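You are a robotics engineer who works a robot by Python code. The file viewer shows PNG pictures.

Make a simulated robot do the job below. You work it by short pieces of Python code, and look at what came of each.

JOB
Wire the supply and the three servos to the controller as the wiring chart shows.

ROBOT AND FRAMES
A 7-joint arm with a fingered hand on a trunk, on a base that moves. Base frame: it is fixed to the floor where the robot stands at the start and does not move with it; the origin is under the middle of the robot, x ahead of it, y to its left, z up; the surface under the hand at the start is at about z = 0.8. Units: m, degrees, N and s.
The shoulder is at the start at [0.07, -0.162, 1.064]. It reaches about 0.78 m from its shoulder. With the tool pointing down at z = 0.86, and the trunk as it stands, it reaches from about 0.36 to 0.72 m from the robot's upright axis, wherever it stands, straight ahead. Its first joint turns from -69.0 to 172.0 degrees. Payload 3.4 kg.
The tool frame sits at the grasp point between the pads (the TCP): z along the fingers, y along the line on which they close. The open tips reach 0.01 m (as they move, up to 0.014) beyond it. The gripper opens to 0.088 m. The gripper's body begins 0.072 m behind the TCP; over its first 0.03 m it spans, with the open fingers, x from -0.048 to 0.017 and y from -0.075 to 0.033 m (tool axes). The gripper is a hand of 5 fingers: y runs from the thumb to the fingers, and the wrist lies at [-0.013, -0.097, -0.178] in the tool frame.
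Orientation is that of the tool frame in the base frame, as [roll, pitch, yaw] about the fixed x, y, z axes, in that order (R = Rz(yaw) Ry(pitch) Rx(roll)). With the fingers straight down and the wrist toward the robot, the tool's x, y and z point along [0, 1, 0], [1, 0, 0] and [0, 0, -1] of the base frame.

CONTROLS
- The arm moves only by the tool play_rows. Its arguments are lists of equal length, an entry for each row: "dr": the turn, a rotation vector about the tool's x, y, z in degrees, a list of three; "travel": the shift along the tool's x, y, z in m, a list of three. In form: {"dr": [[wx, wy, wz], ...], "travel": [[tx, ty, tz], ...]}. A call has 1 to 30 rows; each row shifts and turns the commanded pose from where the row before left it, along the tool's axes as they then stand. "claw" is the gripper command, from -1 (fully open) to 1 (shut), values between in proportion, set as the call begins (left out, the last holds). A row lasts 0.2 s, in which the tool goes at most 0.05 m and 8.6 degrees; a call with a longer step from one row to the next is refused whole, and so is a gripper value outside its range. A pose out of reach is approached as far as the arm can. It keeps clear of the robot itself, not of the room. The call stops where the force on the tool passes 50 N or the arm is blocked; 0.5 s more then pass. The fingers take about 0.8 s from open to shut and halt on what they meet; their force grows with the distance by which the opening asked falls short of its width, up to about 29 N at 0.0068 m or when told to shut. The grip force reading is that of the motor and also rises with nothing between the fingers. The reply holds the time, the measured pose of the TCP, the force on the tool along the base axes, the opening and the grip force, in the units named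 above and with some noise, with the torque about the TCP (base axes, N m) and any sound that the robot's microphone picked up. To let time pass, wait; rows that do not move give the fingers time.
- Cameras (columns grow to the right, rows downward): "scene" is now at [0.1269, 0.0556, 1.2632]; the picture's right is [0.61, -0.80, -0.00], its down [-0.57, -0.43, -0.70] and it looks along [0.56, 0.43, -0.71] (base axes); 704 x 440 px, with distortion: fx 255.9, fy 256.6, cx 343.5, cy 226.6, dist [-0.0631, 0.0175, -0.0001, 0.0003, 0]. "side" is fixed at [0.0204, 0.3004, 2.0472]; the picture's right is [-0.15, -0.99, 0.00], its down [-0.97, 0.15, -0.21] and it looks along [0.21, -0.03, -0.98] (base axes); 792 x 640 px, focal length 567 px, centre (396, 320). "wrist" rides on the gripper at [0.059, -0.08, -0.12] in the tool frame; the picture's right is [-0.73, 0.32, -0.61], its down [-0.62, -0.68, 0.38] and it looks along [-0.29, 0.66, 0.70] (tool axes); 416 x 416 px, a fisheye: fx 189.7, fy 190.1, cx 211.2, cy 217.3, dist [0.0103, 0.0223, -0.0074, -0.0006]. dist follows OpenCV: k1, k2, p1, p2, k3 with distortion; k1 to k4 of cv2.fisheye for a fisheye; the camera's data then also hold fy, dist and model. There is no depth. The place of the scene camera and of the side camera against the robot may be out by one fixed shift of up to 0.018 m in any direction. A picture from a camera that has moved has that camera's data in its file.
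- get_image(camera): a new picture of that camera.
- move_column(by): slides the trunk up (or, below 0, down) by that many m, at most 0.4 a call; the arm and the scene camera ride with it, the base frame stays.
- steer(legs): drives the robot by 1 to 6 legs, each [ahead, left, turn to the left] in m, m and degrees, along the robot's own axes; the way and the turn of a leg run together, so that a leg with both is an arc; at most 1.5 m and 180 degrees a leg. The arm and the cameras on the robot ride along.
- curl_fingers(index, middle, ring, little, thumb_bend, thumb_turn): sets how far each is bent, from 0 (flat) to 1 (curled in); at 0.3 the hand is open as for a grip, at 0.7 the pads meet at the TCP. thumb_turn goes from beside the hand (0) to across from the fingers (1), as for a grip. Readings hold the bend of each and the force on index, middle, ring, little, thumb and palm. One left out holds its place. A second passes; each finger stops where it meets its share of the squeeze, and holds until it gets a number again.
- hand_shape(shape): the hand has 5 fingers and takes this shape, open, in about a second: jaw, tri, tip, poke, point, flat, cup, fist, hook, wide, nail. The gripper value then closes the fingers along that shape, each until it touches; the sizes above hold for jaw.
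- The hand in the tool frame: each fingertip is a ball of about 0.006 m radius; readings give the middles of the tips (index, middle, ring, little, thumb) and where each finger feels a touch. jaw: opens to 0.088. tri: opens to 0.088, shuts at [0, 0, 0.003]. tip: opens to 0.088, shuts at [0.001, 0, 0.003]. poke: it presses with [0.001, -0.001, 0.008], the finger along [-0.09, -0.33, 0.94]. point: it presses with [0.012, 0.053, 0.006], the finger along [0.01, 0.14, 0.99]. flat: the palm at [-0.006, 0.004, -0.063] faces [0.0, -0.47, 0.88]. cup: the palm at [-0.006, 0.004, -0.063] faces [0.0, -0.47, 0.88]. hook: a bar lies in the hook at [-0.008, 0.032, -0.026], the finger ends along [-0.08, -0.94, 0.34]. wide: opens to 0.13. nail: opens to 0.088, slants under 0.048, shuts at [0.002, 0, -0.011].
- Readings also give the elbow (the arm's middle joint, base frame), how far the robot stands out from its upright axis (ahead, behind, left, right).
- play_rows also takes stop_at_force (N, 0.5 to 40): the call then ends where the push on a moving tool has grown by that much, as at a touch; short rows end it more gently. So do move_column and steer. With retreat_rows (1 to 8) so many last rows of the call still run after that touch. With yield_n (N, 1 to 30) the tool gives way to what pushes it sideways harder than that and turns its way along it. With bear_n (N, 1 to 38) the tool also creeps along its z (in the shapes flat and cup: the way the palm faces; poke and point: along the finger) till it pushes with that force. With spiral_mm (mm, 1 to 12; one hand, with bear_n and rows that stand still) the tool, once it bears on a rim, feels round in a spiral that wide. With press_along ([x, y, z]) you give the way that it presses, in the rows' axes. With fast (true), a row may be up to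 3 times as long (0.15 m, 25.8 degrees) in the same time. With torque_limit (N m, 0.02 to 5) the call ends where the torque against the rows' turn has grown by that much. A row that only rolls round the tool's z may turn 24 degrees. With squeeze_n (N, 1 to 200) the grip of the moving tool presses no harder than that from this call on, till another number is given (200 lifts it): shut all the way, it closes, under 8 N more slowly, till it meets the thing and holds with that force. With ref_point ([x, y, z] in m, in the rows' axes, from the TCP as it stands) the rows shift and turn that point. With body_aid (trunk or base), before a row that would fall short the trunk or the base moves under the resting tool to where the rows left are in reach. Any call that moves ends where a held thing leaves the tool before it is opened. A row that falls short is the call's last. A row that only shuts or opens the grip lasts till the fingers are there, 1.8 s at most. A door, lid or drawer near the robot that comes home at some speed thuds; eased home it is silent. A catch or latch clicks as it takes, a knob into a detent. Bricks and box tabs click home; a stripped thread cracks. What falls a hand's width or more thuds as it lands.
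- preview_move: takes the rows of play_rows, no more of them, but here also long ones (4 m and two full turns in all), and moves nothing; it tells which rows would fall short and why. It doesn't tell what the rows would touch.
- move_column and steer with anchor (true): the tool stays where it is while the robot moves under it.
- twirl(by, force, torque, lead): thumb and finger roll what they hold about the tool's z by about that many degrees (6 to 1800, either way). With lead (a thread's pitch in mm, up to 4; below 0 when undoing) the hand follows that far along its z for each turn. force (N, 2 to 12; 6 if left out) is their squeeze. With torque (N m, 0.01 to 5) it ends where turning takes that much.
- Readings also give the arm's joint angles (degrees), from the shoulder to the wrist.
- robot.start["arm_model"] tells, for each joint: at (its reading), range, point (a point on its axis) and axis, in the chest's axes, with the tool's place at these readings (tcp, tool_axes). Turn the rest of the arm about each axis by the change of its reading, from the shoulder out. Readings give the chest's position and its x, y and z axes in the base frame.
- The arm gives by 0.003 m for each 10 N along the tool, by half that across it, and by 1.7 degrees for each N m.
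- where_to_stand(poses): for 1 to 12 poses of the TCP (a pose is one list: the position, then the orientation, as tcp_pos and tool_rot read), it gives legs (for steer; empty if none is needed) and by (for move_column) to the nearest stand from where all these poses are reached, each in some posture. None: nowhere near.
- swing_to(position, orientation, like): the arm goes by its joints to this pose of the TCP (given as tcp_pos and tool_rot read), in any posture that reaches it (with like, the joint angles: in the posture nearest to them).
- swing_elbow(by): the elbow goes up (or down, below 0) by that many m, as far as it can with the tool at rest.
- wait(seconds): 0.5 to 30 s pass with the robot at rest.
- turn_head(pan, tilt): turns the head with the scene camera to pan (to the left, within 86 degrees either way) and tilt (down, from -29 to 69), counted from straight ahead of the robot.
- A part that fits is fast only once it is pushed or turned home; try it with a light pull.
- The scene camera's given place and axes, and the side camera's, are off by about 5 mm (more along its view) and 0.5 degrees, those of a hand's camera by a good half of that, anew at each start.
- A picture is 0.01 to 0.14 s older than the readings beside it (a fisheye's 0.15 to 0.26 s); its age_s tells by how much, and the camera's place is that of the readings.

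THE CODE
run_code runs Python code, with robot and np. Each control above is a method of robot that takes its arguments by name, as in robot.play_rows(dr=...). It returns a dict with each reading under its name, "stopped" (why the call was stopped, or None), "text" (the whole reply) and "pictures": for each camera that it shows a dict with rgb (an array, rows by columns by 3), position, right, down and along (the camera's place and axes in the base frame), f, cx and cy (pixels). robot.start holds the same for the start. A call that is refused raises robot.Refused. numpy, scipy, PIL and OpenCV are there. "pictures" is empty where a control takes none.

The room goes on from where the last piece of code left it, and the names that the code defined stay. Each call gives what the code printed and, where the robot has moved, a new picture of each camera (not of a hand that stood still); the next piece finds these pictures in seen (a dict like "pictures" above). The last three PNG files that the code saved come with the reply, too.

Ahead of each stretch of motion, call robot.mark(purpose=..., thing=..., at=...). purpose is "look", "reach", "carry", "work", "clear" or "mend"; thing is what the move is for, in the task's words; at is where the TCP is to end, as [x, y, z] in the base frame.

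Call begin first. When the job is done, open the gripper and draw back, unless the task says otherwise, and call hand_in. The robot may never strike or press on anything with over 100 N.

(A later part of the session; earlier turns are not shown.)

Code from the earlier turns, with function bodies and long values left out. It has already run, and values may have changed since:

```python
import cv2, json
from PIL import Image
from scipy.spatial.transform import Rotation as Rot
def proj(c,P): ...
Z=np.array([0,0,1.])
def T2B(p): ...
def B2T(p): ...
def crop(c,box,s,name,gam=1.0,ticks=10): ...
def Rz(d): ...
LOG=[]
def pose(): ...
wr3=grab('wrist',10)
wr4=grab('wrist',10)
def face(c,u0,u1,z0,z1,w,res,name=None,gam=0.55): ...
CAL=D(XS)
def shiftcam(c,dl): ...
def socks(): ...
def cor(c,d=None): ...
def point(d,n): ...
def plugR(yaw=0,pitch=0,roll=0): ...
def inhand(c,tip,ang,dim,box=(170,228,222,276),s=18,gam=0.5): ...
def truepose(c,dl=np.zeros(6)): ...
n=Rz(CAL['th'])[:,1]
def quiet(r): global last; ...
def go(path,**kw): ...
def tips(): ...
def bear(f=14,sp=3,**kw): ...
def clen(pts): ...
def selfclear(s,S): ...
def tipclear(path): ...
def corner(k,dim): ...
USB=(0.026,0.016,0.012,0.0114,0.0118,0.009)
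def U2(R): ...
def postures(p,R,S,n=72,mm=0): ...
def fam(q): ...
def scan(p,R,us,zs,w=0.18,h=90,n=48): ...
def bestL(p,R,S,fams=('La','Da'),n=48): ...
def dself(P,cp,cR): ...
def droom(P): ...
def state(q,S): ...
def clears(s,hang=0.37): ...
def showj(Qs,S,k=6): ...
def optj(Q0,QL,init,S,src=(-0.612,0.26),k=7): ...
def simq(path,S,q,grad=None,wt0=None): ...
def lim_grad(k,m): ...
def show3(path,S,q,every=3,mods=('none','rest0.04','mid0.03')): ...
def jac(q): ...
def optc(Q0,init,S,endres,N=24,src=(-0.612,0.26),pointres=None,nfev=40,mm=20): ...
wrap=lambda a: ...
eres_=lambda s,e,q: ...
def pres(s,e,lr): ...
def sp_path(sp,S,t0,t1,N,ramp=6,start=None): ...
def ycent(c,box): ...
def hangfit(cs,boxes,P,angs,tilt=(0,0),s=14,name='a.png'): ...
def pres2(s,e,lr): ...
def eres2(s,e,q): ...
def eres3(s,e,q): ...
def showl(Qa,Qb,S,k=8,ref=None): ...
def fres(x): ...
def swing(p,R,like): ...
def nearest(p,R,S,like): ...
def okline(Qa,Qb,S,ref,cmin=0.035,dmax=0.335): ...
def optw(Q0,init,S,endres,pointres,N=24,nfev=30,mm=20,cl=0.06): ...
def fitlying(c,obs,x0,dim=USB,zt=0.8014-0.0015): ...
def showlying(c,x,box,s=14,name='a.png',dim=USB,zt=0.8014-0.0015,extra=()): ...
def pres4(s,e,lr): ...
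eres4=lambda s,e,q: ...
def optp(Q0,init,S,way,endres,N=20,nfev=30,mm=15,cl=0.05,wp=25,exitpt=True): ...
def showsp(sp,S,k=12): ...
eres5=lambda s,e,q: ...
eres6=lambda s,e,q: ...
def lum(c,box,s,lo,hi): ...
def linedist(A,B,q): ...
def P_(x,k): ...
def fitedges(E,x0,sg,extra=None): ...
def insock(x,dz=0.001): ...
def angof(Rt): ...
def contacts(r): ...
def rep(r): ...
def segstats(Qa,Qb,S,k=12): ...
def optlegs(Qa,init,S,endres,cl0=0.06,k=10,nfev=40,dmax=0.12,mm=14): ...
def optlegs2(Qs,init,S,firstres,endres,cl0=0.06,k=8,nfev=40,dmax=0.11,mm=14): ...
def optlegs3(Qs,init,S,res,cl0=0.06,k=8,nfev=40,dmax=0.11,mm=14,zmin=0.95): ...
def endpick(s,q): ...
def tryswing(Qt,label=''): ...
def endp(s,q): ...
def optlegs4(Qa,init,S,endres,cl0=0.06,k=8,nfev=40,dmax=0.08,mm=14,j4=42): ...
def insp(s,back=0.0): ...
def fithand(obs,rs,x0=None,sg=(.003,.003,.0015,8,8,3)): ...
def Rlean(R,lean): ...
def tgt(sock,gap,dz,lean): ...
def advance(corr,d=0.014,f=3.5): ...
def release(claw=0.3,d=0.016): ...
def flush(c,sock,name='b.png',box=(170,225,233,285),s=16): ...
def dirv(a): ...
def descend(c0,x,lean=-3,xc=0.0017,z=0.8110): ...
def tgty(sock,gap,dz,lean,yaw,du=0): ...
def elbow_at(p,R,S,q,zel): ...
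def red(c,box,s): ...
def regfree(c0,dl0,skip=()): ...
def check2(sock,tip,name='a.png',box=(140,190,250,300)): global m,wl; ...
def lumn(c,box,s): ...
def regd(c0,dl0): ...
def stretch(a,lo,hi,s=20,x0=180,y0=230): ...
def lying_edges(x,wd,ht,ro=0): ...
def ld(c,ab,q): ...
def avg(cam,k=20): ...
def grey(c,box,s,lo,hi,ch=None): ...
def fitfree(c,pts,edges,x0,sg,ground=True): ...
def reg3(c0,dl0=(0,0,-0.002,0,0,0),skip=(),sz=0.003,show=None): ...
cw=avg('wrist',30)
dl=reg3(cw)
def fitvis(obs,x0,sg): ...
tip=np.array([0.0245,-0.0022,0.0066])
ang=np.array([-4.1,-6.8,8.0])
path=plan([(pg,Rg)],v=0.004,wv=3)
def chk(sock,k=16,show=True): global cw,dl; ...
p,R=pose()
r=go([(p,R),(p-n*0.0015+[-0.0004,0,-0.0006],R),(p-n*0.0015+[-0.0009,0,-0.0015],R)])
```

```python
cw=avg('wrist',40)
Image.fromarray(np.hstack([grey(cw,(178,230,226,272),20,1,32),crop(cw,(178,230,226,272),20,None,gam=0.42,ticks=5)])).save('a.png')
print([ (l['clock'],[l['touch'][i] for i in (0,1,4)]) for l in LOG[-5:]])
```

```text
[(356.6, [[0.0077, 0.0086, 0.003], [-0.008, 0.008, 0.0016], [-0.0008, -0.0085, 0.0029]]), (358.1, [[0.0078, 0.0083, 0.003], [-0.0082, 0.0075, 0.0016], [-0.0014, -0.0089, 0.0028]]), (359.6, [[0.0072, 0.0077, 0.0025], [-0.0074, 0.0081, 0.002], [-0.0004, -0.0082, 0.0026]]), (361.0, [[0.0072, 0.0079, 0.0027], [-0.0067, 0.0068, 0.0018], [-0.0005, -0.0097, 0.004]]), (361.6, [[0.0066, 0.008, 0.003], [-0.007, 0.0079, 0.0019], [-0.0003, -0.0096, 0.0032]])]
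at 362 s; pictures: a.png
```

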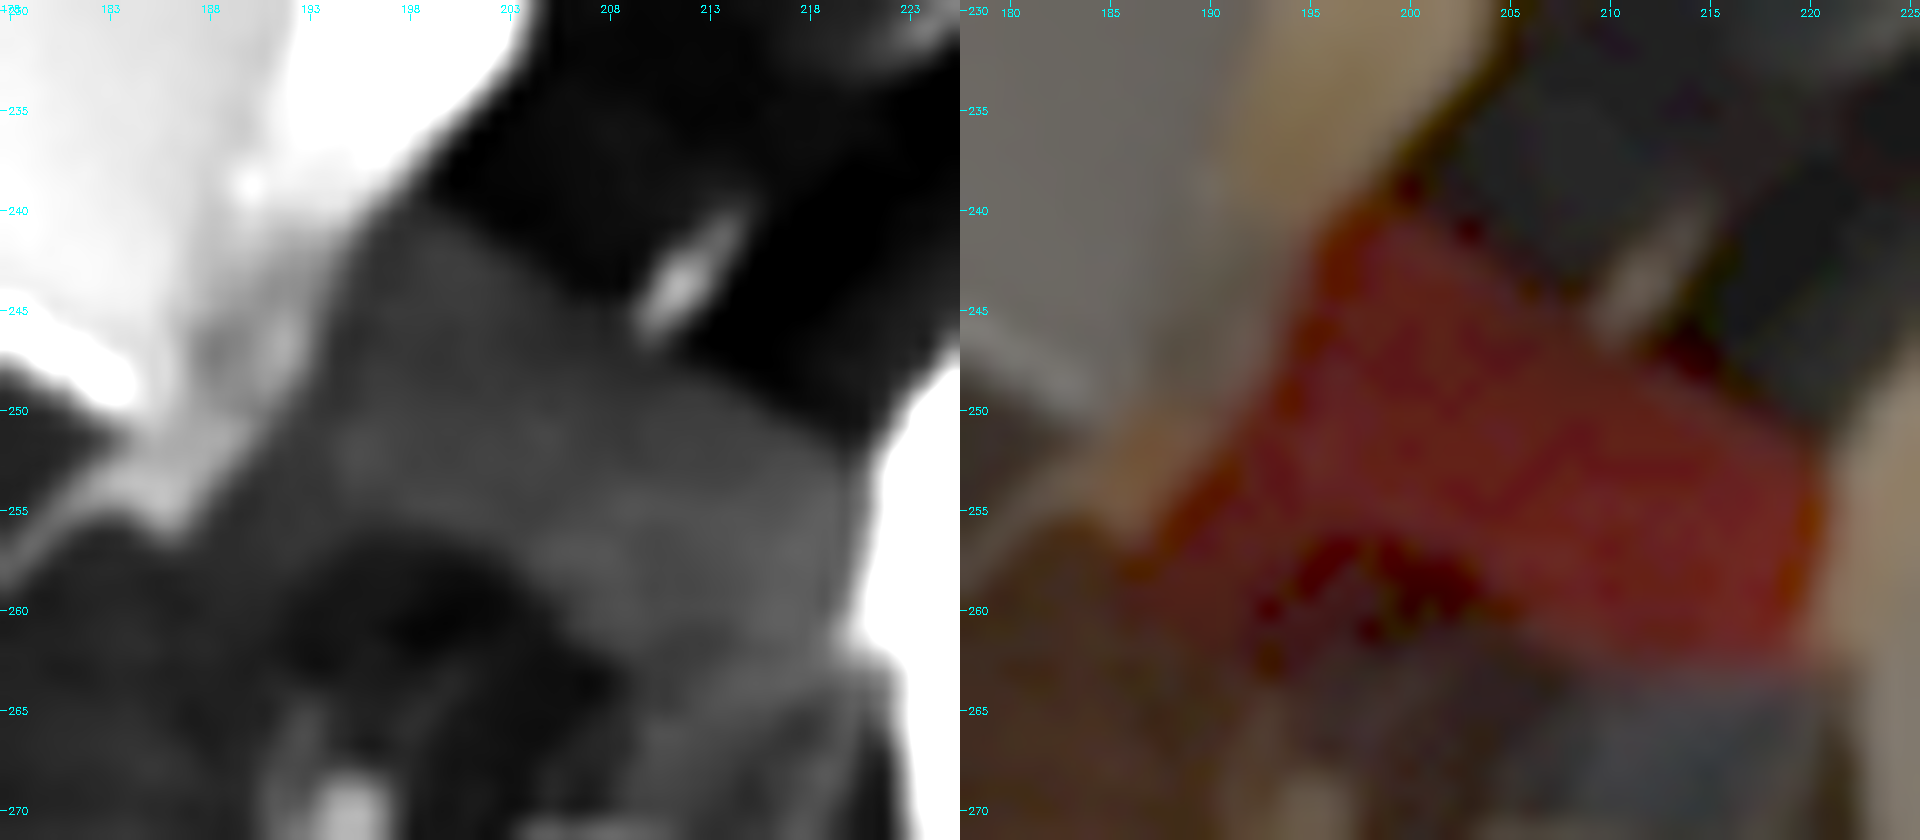

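```python
p,R=pose(); r=go([(p,R),(p-n*0.0008+[0.0001,0,-0.0007],R),(p-n*0.0008+[0.0003,0,-0.0016],R)]); rep(r); tips(); e=chk('v2',30,False)
Image.fromarray(np.hstack([grey(cw,(175,230,225,272),19,1,32),inhand(cw,tip,ang,USB,box=(175,230,225,272),s=19,gam=0.42)])).save('a.png')
```

```text
t 362.3 stop  p [0.3956 0.4219 0.8336] phi 87.4 zdir [ 0.134  0.118 -0.984] F [-0.8  0.8 -0.1] w 0.0111 gf 11.9
   q [61.2, 27.3, 117.9, 77.2, -31.9, -36.6, -40.9] el [0.04  0.471 1.086] stand [-0.283  0.177 90.05   1.224]
    [] T [-0.01 -0.03 -0.02] [[0.0068, 0.0105, 0.0026], [-0.0071, 0.0108, 0.0025], [0.0007, -0.0124, 0.0023]] [6.8, 4.7, 0.0, 0.0, 11.6, 0.1] mF 
   tips [0.0068, 0.0105, 0.0026] [0.0007, -0.0124, 0.0023] touch [[0.0072, 0.0076, 0.0032], [-0.0061, 0.0078, 0.0019], None, None, [0.0001, -0.0094, 0.0027]] [6.8, 4.7, 0.0, 0.0, 11.6, 0.1]
[-2.02  1.14  0.15 -0.    0.09  0.07] [0.15 0.17 0.19] TCP [0.396  0.4239 0.8331] raw [0.3981 0.4227 0.8331] [('StB', 0.1), ('V1tF', 0.4), ('V1tB', -0.1), ('V1tR', 0.1), ('V2tF', -0.8), ('V2tB', 0.2), ('V2tL', -0.1), ('V2tR', -0.3), ('V2vFL', -0.3), ('V2vBL', 0.5), ('V2bL', 0.6), ('V3tF', -0.1), ('V3tB', 0.2), ('V3tL', -0.1), ('V3tR', 0.2), ('V3vFL', -0.2), ('V3vBL', 0.2)]
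tip-socket (u,w,z) [-2.  -2.3 -0.3] plug roll,pitch(down),yaw(left) [0.3 0.2 0.4] off [-0.4 -2.1  0.5]
at 362 s; pictures: scene, wrist, side, a.png
```

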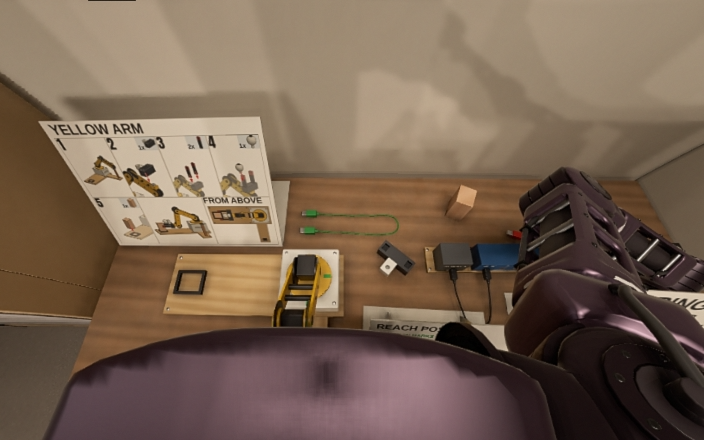

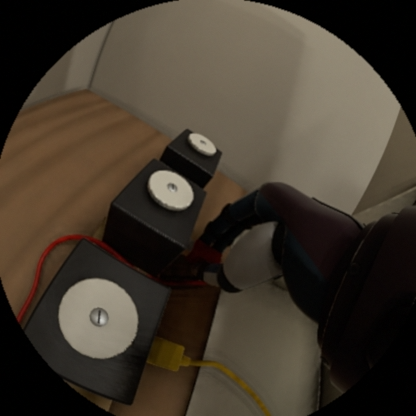

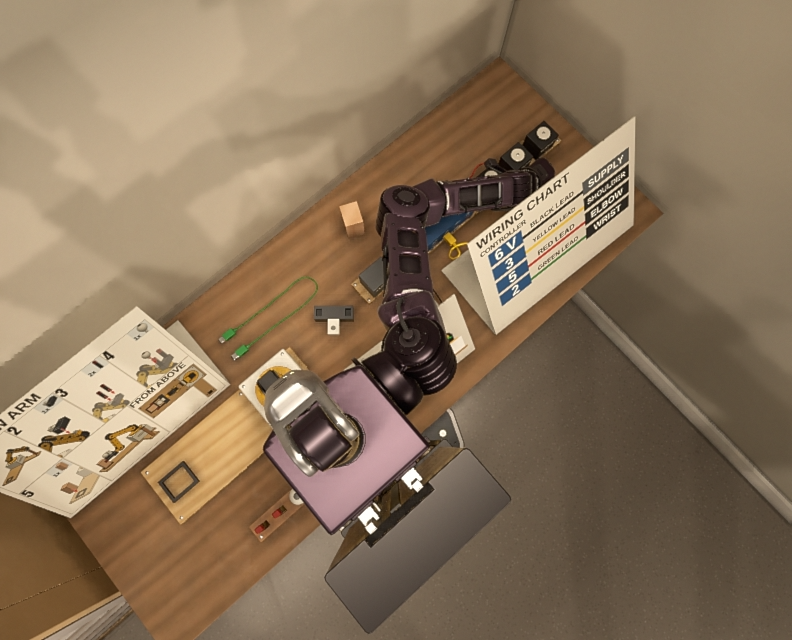

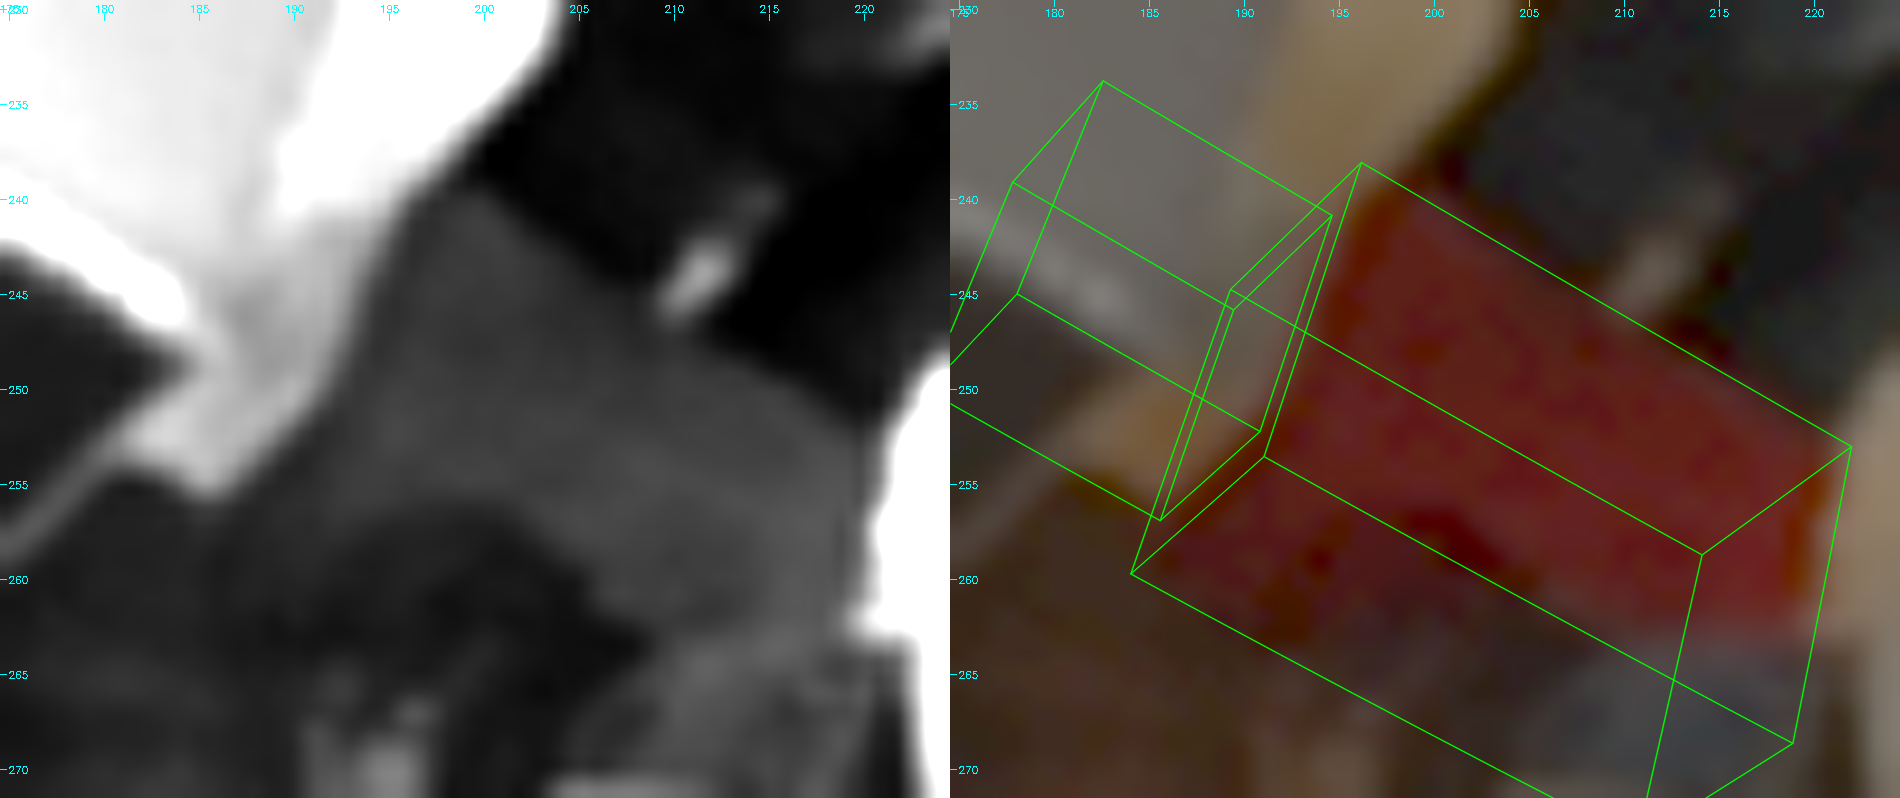

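```python
p,R=pose(); r=go([(p,R),(p+n*0.001,R),(p+n*0.002,R)],stop_at_force=2.5); rep(r); tips(); e=chk('v2',30,False)
Image.fromarray(np.hstack([grey(cw,(175,230,225,272),19,1,32),inhand(cw,tip,ang,USB,box=(175,230,225,272),s=19,gam=0.42)])).save('a.png')
```

```text
t 363.0 stop  p [0.3963 0.423  0.8317] phi 87.4 zdir [ 0.134  0.118 -0.984] F [-0.1 -1.7  0.7] w 0.0112 gf 12.4
   q [61.3, 27.3, 117.9, 76.8, -32.2, -36.2, -40.7] el [0.041 0.472 1.086] stand [-0.283  0.176 90.038  1.224]
    [] T [ 0.01 -0.03  0.02] [[0.0068, 0.0105, 0.0026], [-0.0071, 0.0108, 0.0025], [0.0007, -0.0124, 0.0023]] [6.9, 5.1, 0.0, 0.1, 11.7, 0.0] mF 
   tips [0.0068, 0.0105, 0.0026] [0.0007, -0.0124, 0.0023] touch [[0.0074, 0.0088, 0.0032], [-0.0073, 0.0083, 0.0018], None, None, [-0.0005, -0.0085, 0.0033]] [6.9, 5.1, 0.0, 0.1, 11.7, 0.0]
[-2.38  1.77  0.04  0.   -0.17  0.01] [0.16 0.17 0.19] TCP [0.3967 0.4244 0.8316] raw [0.3988 0.4226 0.8313] [('V1tF', -0.2), ('V1tB', 0.2), ('V1tR', -0.1), ('V2tF', -0.1), ('V2tB', 0.2), ('V2tL', 0.1), ('V2tR', -0.4), ('V2vFL', -0.3), ('V2vBL', 0.4), ('V2bL', 0.4), ('V3tF', 0.1), ('V3tB', 0.0), ('V3tL', 0.2), ('V3tR', 0.0), ('V3vFL', -0.4), ('V3vBL', 0.4)]
tip-socket (u,w,z) [-1.1 -1.9 -1.9] plug roll,pitch(down),yaw(left) [-0.   0.3  0.2] off [-0.5 -1.4  0.1]
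at 363 s; pictures: scene, wrist, side, a.png
```

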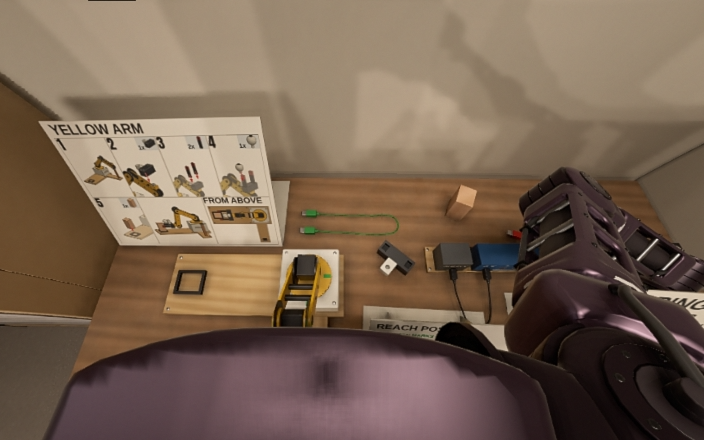

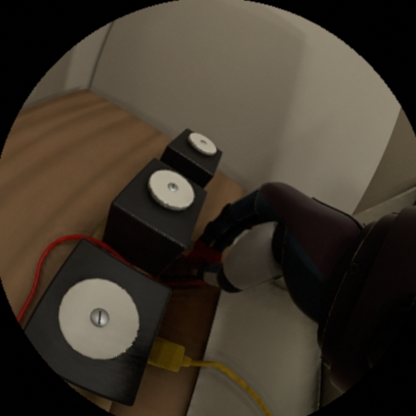

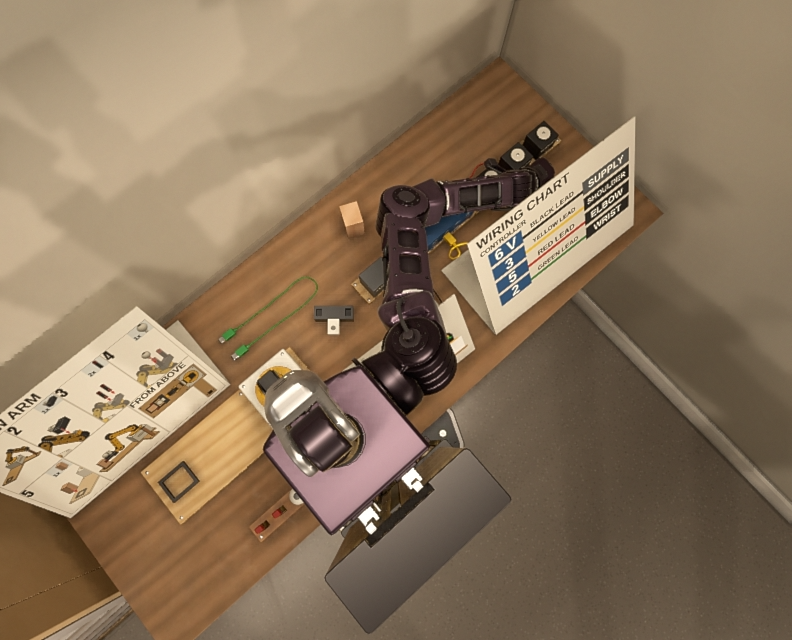

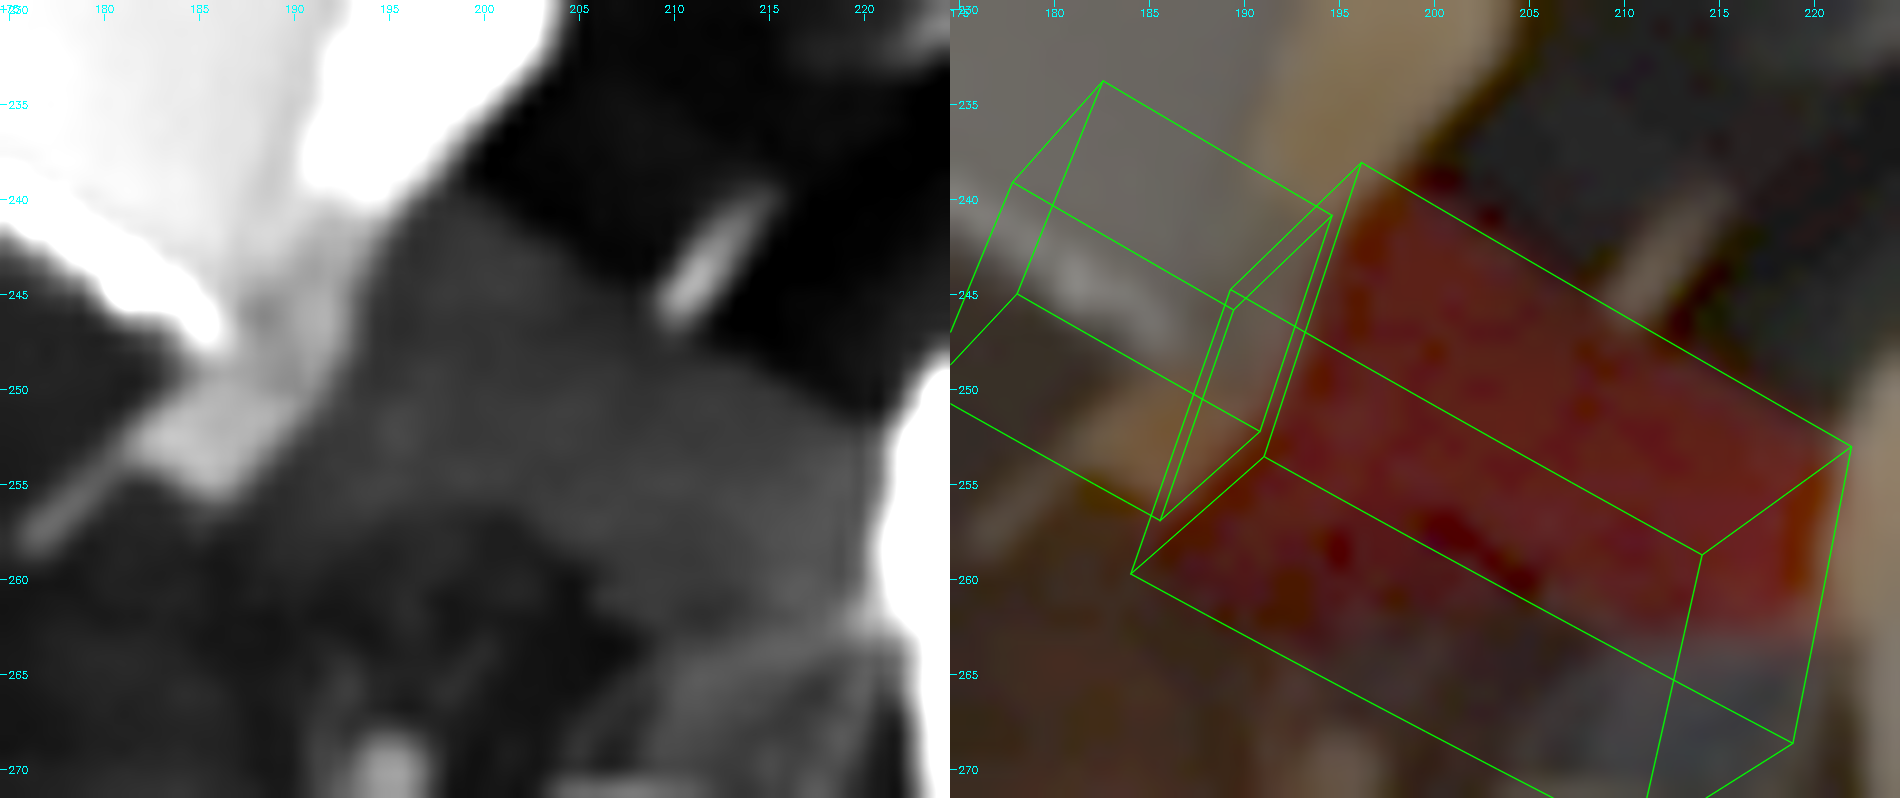

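```python
r=advance([0,0,0.0001],d=0.014,f=3); rep(r); tips(); e=chk('v2',30,False)
Image.fromarray(np.hstack([grey(cw,(175,230,225,272),19,1,32),inhand(cw,tip,ang,USB,box=(175,230,225,272),s=19,gam=0.42)])).save('a.png')
```

```text
t 364.2 stop stopped in row 3: the force on the tool  p [0.3974 0.4238 0.8318] phi 87.4 zdir [ 0.134  0.118 -0.984] F [ 0.2 -2.4 -0.5] w 0.0113 gf 12.0
   q [61.4, 27.3, 117.8, 76.8, -32.4, -36.1, -40.5] el [0.038 0.472 1.085] stand [-0.283  0.176 90.05   1.224]
    [] T [-0.01 -0.01 -0.02] [[0.0068, 0.0105, 0.0026], [-0.0069, 0.0121, 0.0029], [-0.0009, -0.012, 0.001]] [7.1, 5.0, 0.1, 0.0, 11.4, 0.1] mF 
   tips [0.0068, 0.0105, 0.0026] [-0.0009, -0.012, 0.001] touch [[0.007, 0.0082, 0.003], [-0.0067, 0.0083, 0.0026], None, None, [-0.0011, -0.0074, 0.0024]] [7.1, 5.0, 0.1, 0.0, 11.4, 0.1]
[-1.46  1.1  -2.63  0.04 -0.25  0.05] [0.16 0.17 0.19] TCP [0.3978 0.4254 0.8317] raw [0.3987 0.4242 0.834 ] [('StB', -0.3), ('V1tF', -0.2), ('V1tB', 0.0), ('V1tR', -0.2), ('V2tF', -0.0), ('V2tB', 0.2), ('V2tL', 0.2), ('V2tR', -0.4), ('V2vFL', 0.2), ('V2vBL', 0.5), ('V2bL', 0.5), ('V3tF', 0.1), ('V3tB', 0.1), ('V3tL', 0.2), ('V3tR', 0.0), ('V3vFL', -0.6), ('V3vBL', 0.2)]
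tip-socket (u,w,z) [-0.1 -0.8 -1.7] plug roll,pitch(down),yaw(left) [-0.1  0.2  0.2] off [-0.4 -1.6  0.1]
at 364 s; pictures: scene, wrist, side, a.png
```

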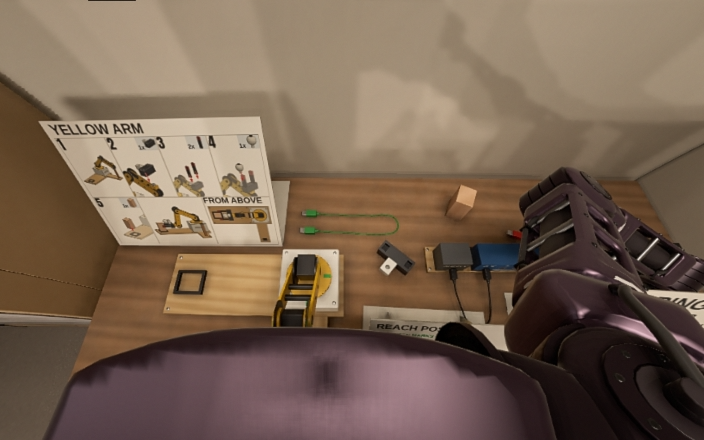

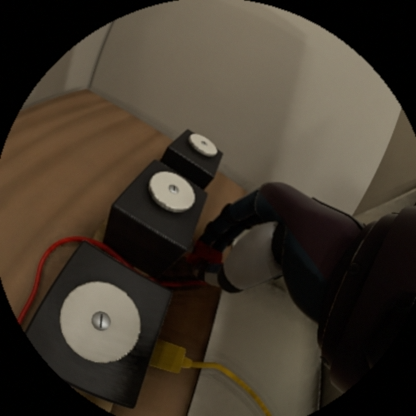

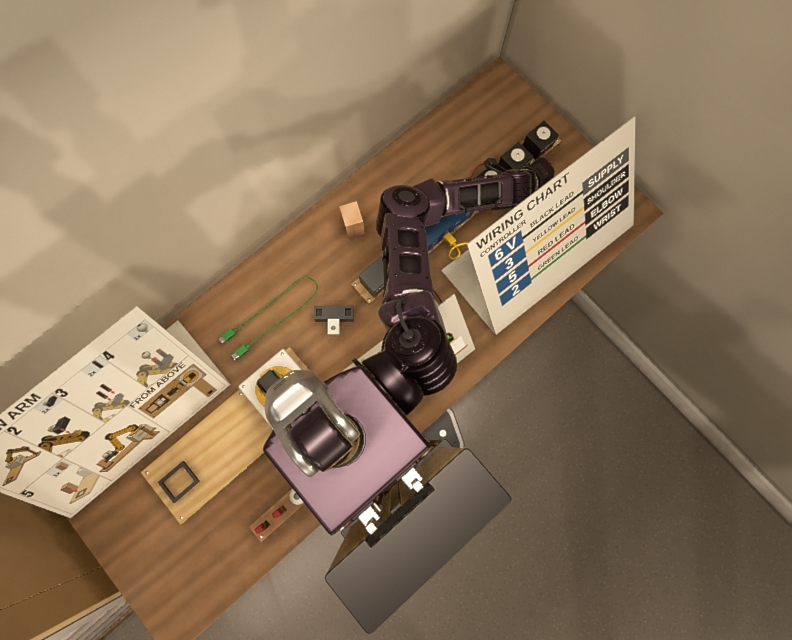

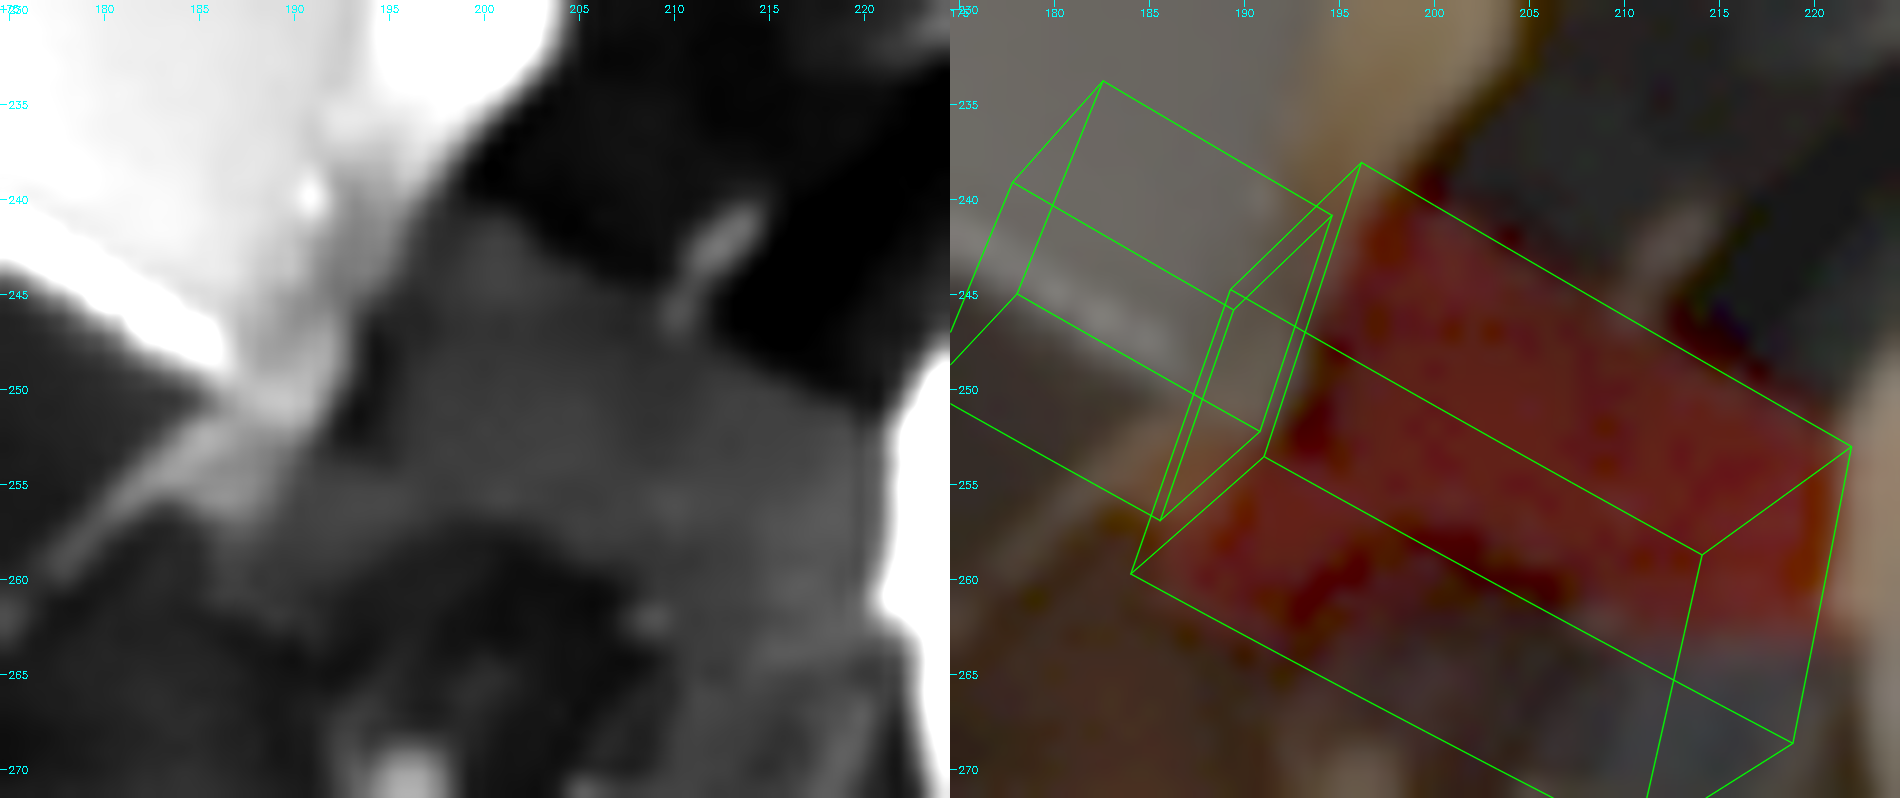

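```python
names=[k for k,v in globals().items() if isinstance(v,dict) and 'rgb' in v and 'position' in v]
for k in names:
    c_=globals()[k]
    try:
        pc=B2T(c_['position']); s_2=point(CAL,'v2'); d_=pc-s_2
        if d_[1]<-0.02 and c_['rgb'].shape[1]!=792: print(k,pc.round(3),'dist %.2f'%np.linalg.norm(d_),'cos %.2f'%(-d_[1]/np.linalg.norm(d_)),proj(c_,T2B(s_2)[None])[0].round(),c_.get('st'))
    except Exception as ex_: pass
```

```text
sc [-0.283  0.294  1.393] dist 0.90 cos 0.18 [630. 263.] 4
sc0 [0.021 0.137 1.263] dist 0.65 cos 0.48 [541. 279.] 0
wr0 [0.408 0.189 1.088] dist 0.37 cos 0.71 [100. 138.] 0
sc1 [0.022 0.137 1.52 ] dist 0.85 cos 0.37 [490. 331.] 0
wr1 [0.409 0.189 1.348] dist 0.58 cos 0.45 [ 86. 203.] 0
wr2 [0.408 0.188 1.348] dist 0.58 cos 0.45 [ 87. 202.] None
wr3 [0.348 0.399 1.241] dist 0.42 cos 0.13 [112. 318.] 1
sc3 [0.003 0.297 1.49 ] dist 0.79 cos 0.20 [493. 275.] 1
wr4 [0.345 0.374 1.   ] dist 0.19 cos 0.40 [137. 367.] 1
sc4 [0.003 0.297 1.49 ] dist 0.79 cos 0.20 [493. 275.] None
sc5 [0.003 0.298 1.488] dist 0.78 cos 0.20 [493. 275.] None
sc8 [0.003 0.297 1.602] dist 0.88 cos 0.17 [473. 284.] None
s_ [-0.506  0.285  1.614] dist 1.21 cos 0.14 [625. 279.] None
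t_ [ 0.098  0.009 -0.119] dist 1.09 cos 0.41 [ -4. 228.] 1
cs [-0.283  0.294  1.393] dist 0.90 cos 0.18 [630. 263.] None
wy1 [-0.555  0.292  0.954] dist 0.97 cos 0.16 [-67.  53.] 3
cY [-0.553  0.29   0.951] dist 0.97 cos 0.17 [-67.  55.] 3
scA [-0.51   0.285  1.516] dist 1.15 cos 0.15 [660. 272.] None
t [ 0.098  0.009 -0.119] dist 1.09 cos 0.41 [ -4. 228.] 1
wy4 [-0.548  0.292  1.03 ] dist 0.98 cos 0.16 [-76.  66.] 3
wy5 [-0.485  0.388  1.252] dist 0.98 cos 0.06 [-43. 243.] 3
w1 [-0.485  0.388  1.252] dist 0.98 cos 0.06 [-43. 243.] None
w2 [-0.485  0.388  1.252] dist 0.98 cos 0.06 [-43. 243.] None
s6 [-0.506  0.285  1.614] dist 1.21 cos 0.14 [625. 279.] None
wy7 [0.016 0.305 1.208] dist 0.56 cos 0.26 [107. 377.] None
s7 [-0.506  0.284  1.614] dist 1.21 cos 0.14 [625. 279.] None
s8 [-0.506  0.284  1.5  ] dist 1.14 cos 0.15 [667. 270.] None
sm [-0.506  0.284  1.501] dist 1.14 cos 0.15 [667. 270.] None
at 364 s; pictures: none, as the robot has not moved
```

```python
def faceo(c,u0,u1,res=0.00016,gam=0.45):
    w_=point(CAL,'v2')[1]; im=face(c,u0,u1,0.805,0.868,w_,res,None,gam)
    for a,b in socks():
        q=[(int((x[0]-u0)/res),int((0.868-x[2])/res)) for x in (a,b)]; cv2.line(im,q[0],q[1],(255,0,255),1)
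    return im
ims=[faceo(cor(c_),0.22,0.52) for c_ in (wr3,wr4)]
Image.fromarray(np.vstack(ims)).save('a.png')
Image.fromarray(np.hstack([crop(wr4,(60,270,260,416),9,None,gam=0.5)])).save('b.png')
Image.fromarray(np.hstack([crop(wr3,(60,250,200,400),8,None,gam=0.5)])).save('c.png')
```

```text
at 364 s; pictures: a.png, b.png, c.png
```

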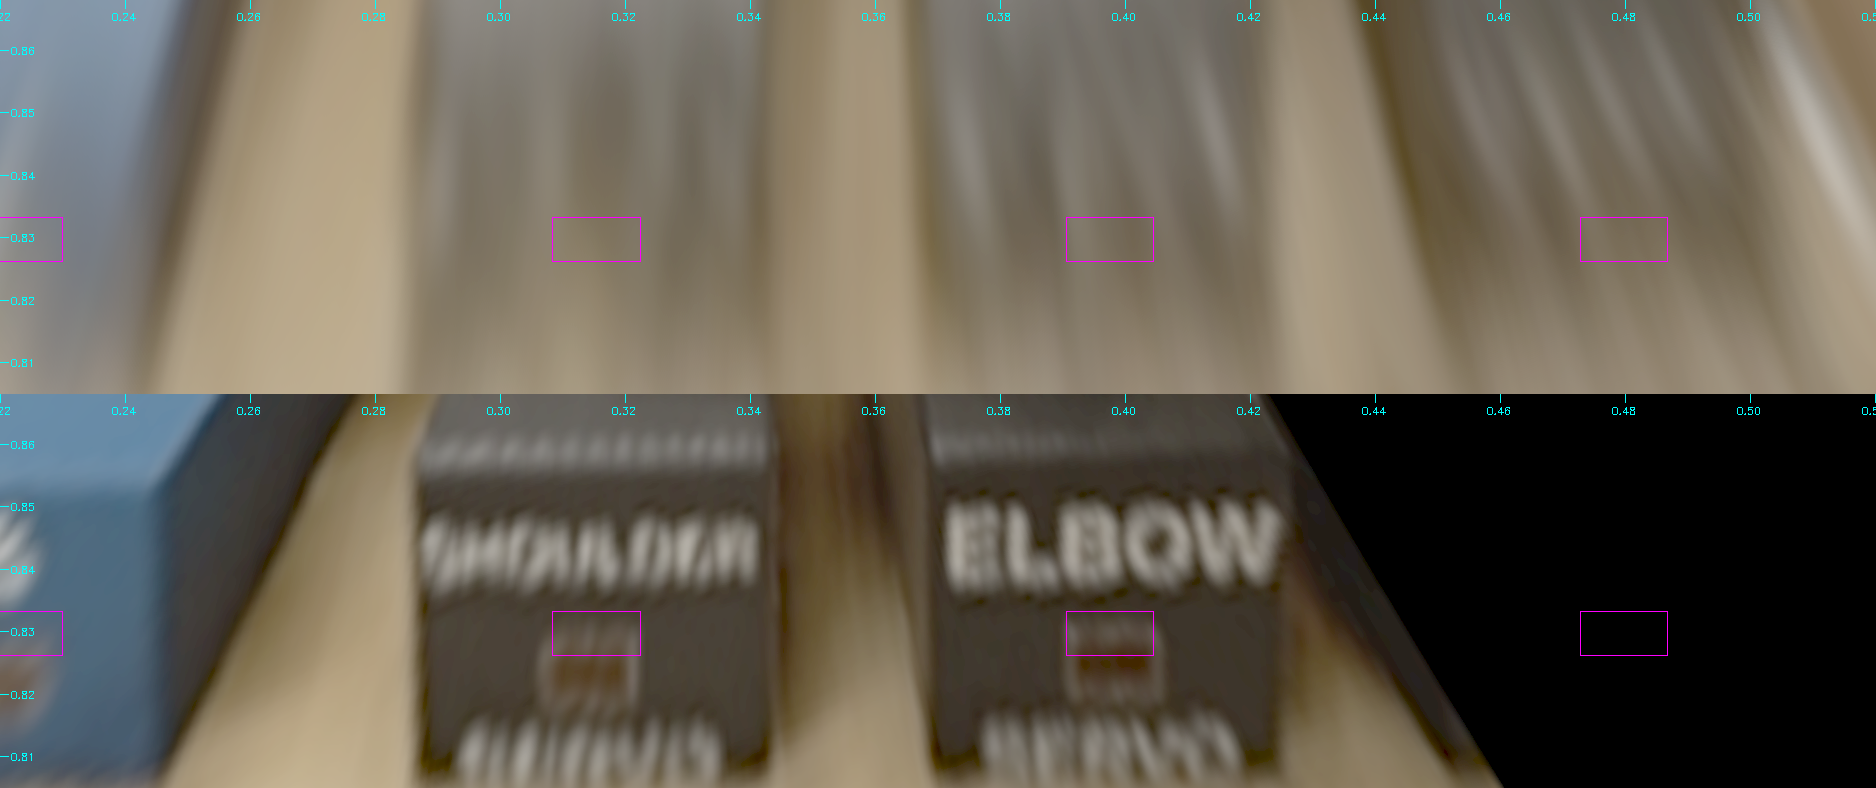

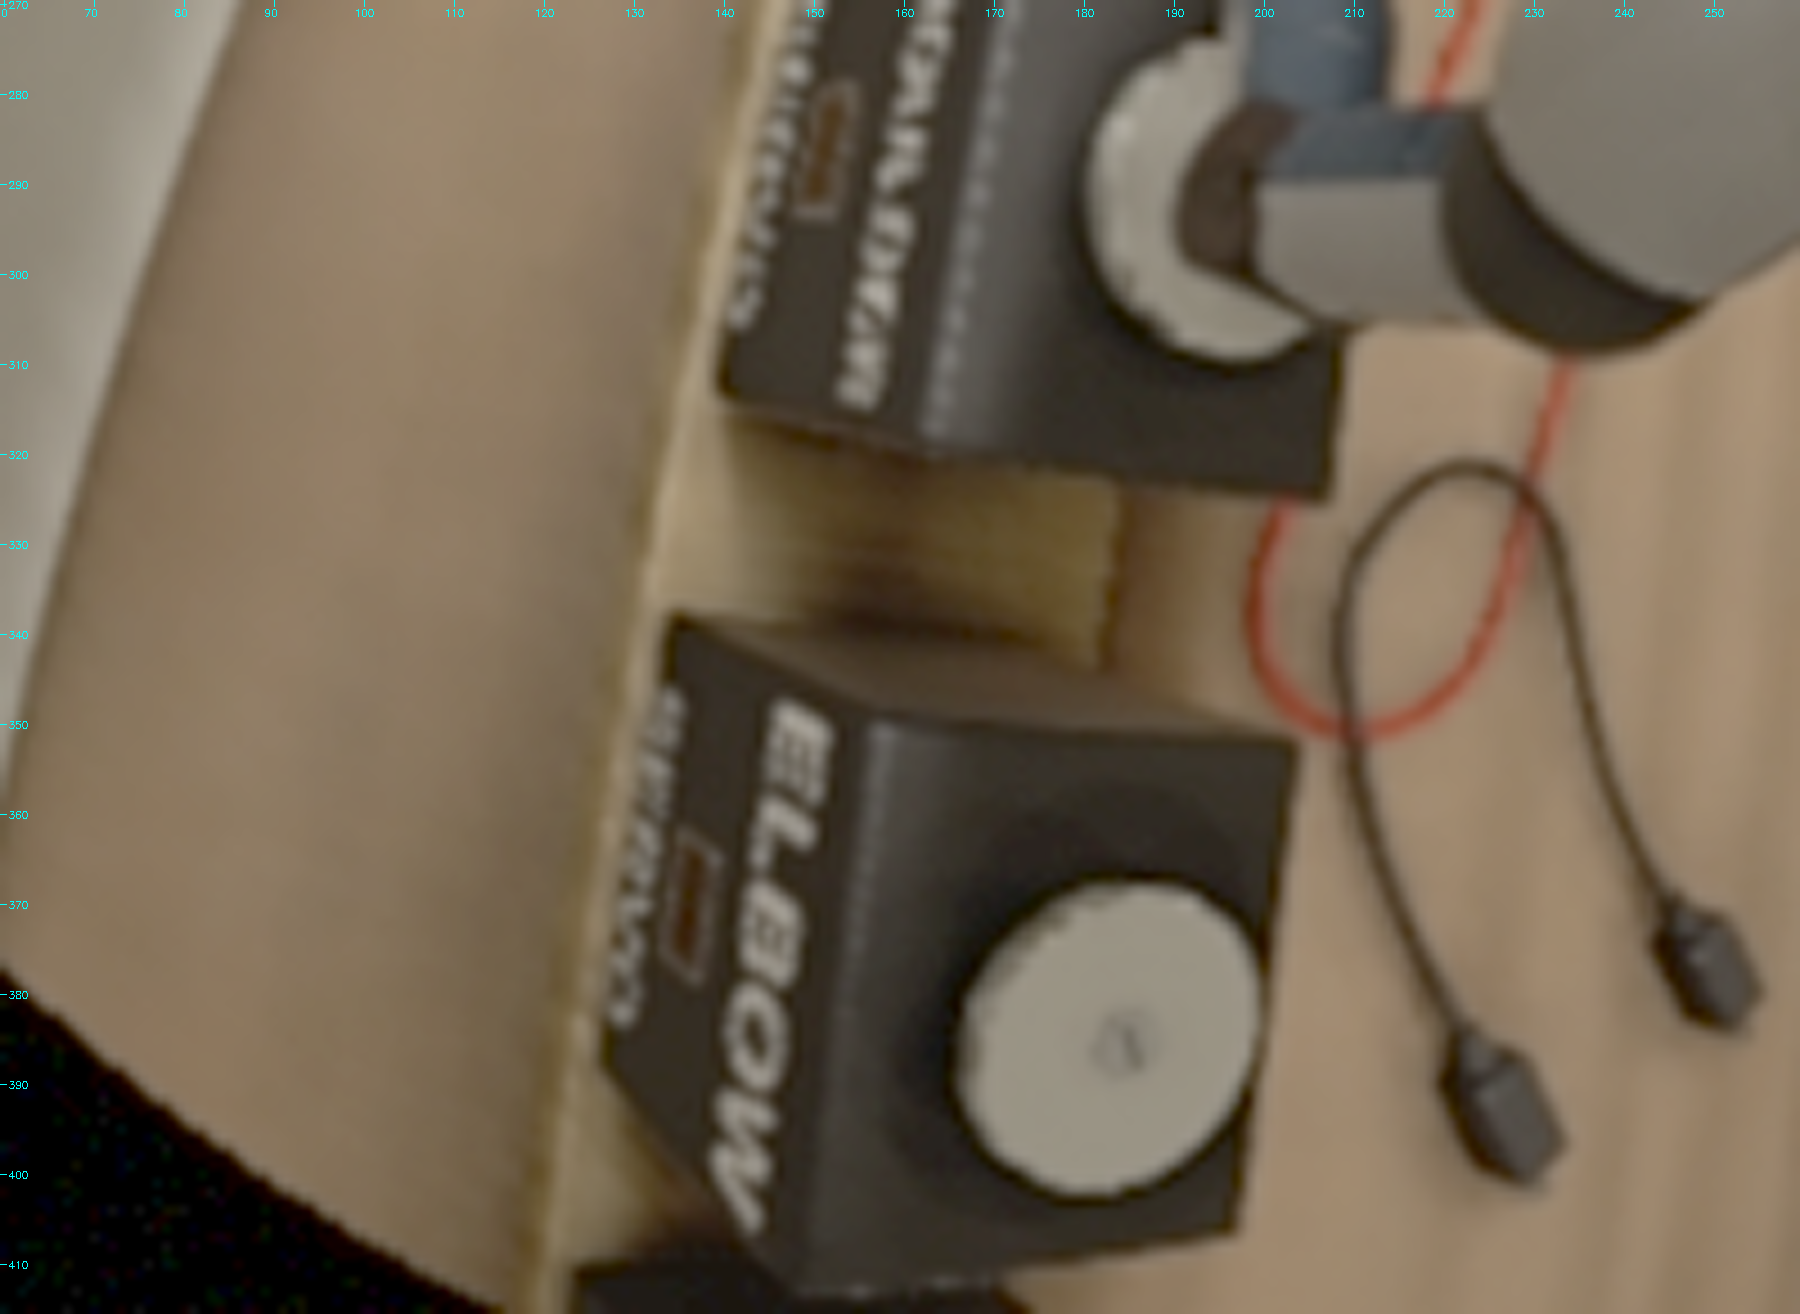

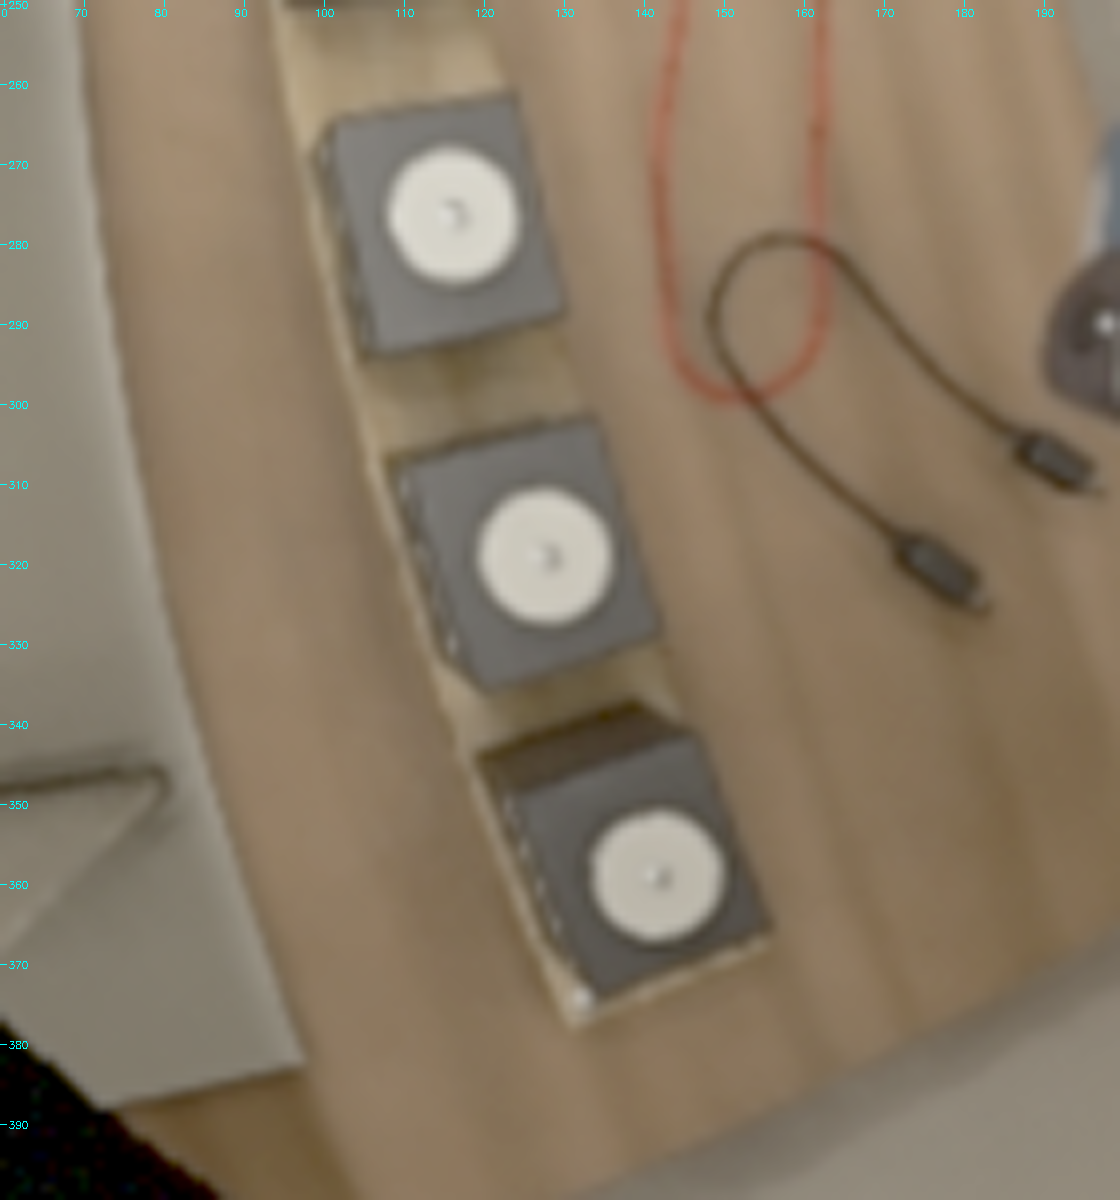

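```python
dl4=reg3(wr4,dl0=(0,0,0,0,0,0),sz=0.004,show=((110,200,260,416),7,'b.png'))
c4=shiftcam(cor(wr4),dl4)
def facev(c,s,res=0.00008,gam=0.45):
    P0=point(CAL,s); us=np.arange(-0.034,0.034,res); zs=np.arange(0.036,-0.024,-res); uu,zz=np.meshgrid(us,zs)
    ex=Rz(CAL['th'])[:,0]; P=P0+uu.ravel()[:,None]*ex+zz.ravel()[:,None]*Z
    q=proj(c,T2B(P)).astype(np.float32); im=cv2.remap(c['rgb'],q[:,0].reshape(uu.shape),q[:,1].reshape(uu.shape),cv2.INTER_CUBIC); im=(255*(im/255.)**gam).astype(np.uint8)
    px_=lambda a,b:(int((a+0.034)/res),int((0.036-b)/res))
    cv2.rectangle(im,px_(-0.006,0.0045),px_(0.006,-0.0045),(255,0,255),1); cv2.rectangle(im,px_(-CAL['vw']/2,CAL['hv']-CAL['zs']),px_(CAL['vw']/2,CAL['hb']-CAL['zs']),(0,255,0),1)
    return im
Image.fromarray(np.hstack([facev(c4,'v1'),facev(c4,'v2')])).save('a.png')
```

```text
[ 0.31  0.04  4.18 -0.01 -0.02 -0.  ] [0.21 0.27 0.23] TCP [0.2881 0.4642 0.8909] raw [0.2878 0.4642 0.8868] [('StF', 0.2), ('StR', -0.3), ('SvFR', 0.0), ('SvBR', -0.1), ('CtF', -0.4), ('CtB', -0.2), ('CtL', 0.5), ('CtR', -0.1), ('CvFL', 0.2), ('CvFR', -0.4), ('CbF', 0.5), ('V1tF', -0.1), ('V1tB', 0.3), ('V1tR', 0.0), ('V1vFL', 0.4), ('V1vFR', 0.5), ('V1bF', -0.4), ('V2tF', 0.3), ('V2tB', -0.1), ('V2tL', 0.4), ('V2tR', -0.2), ('V2vFL', -0.4), ('V2vFR', -0.2), ('V2vBL', 0.1), ('V2bF', -0.3)]
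at 364 s; pictures: b.png, a.png
```

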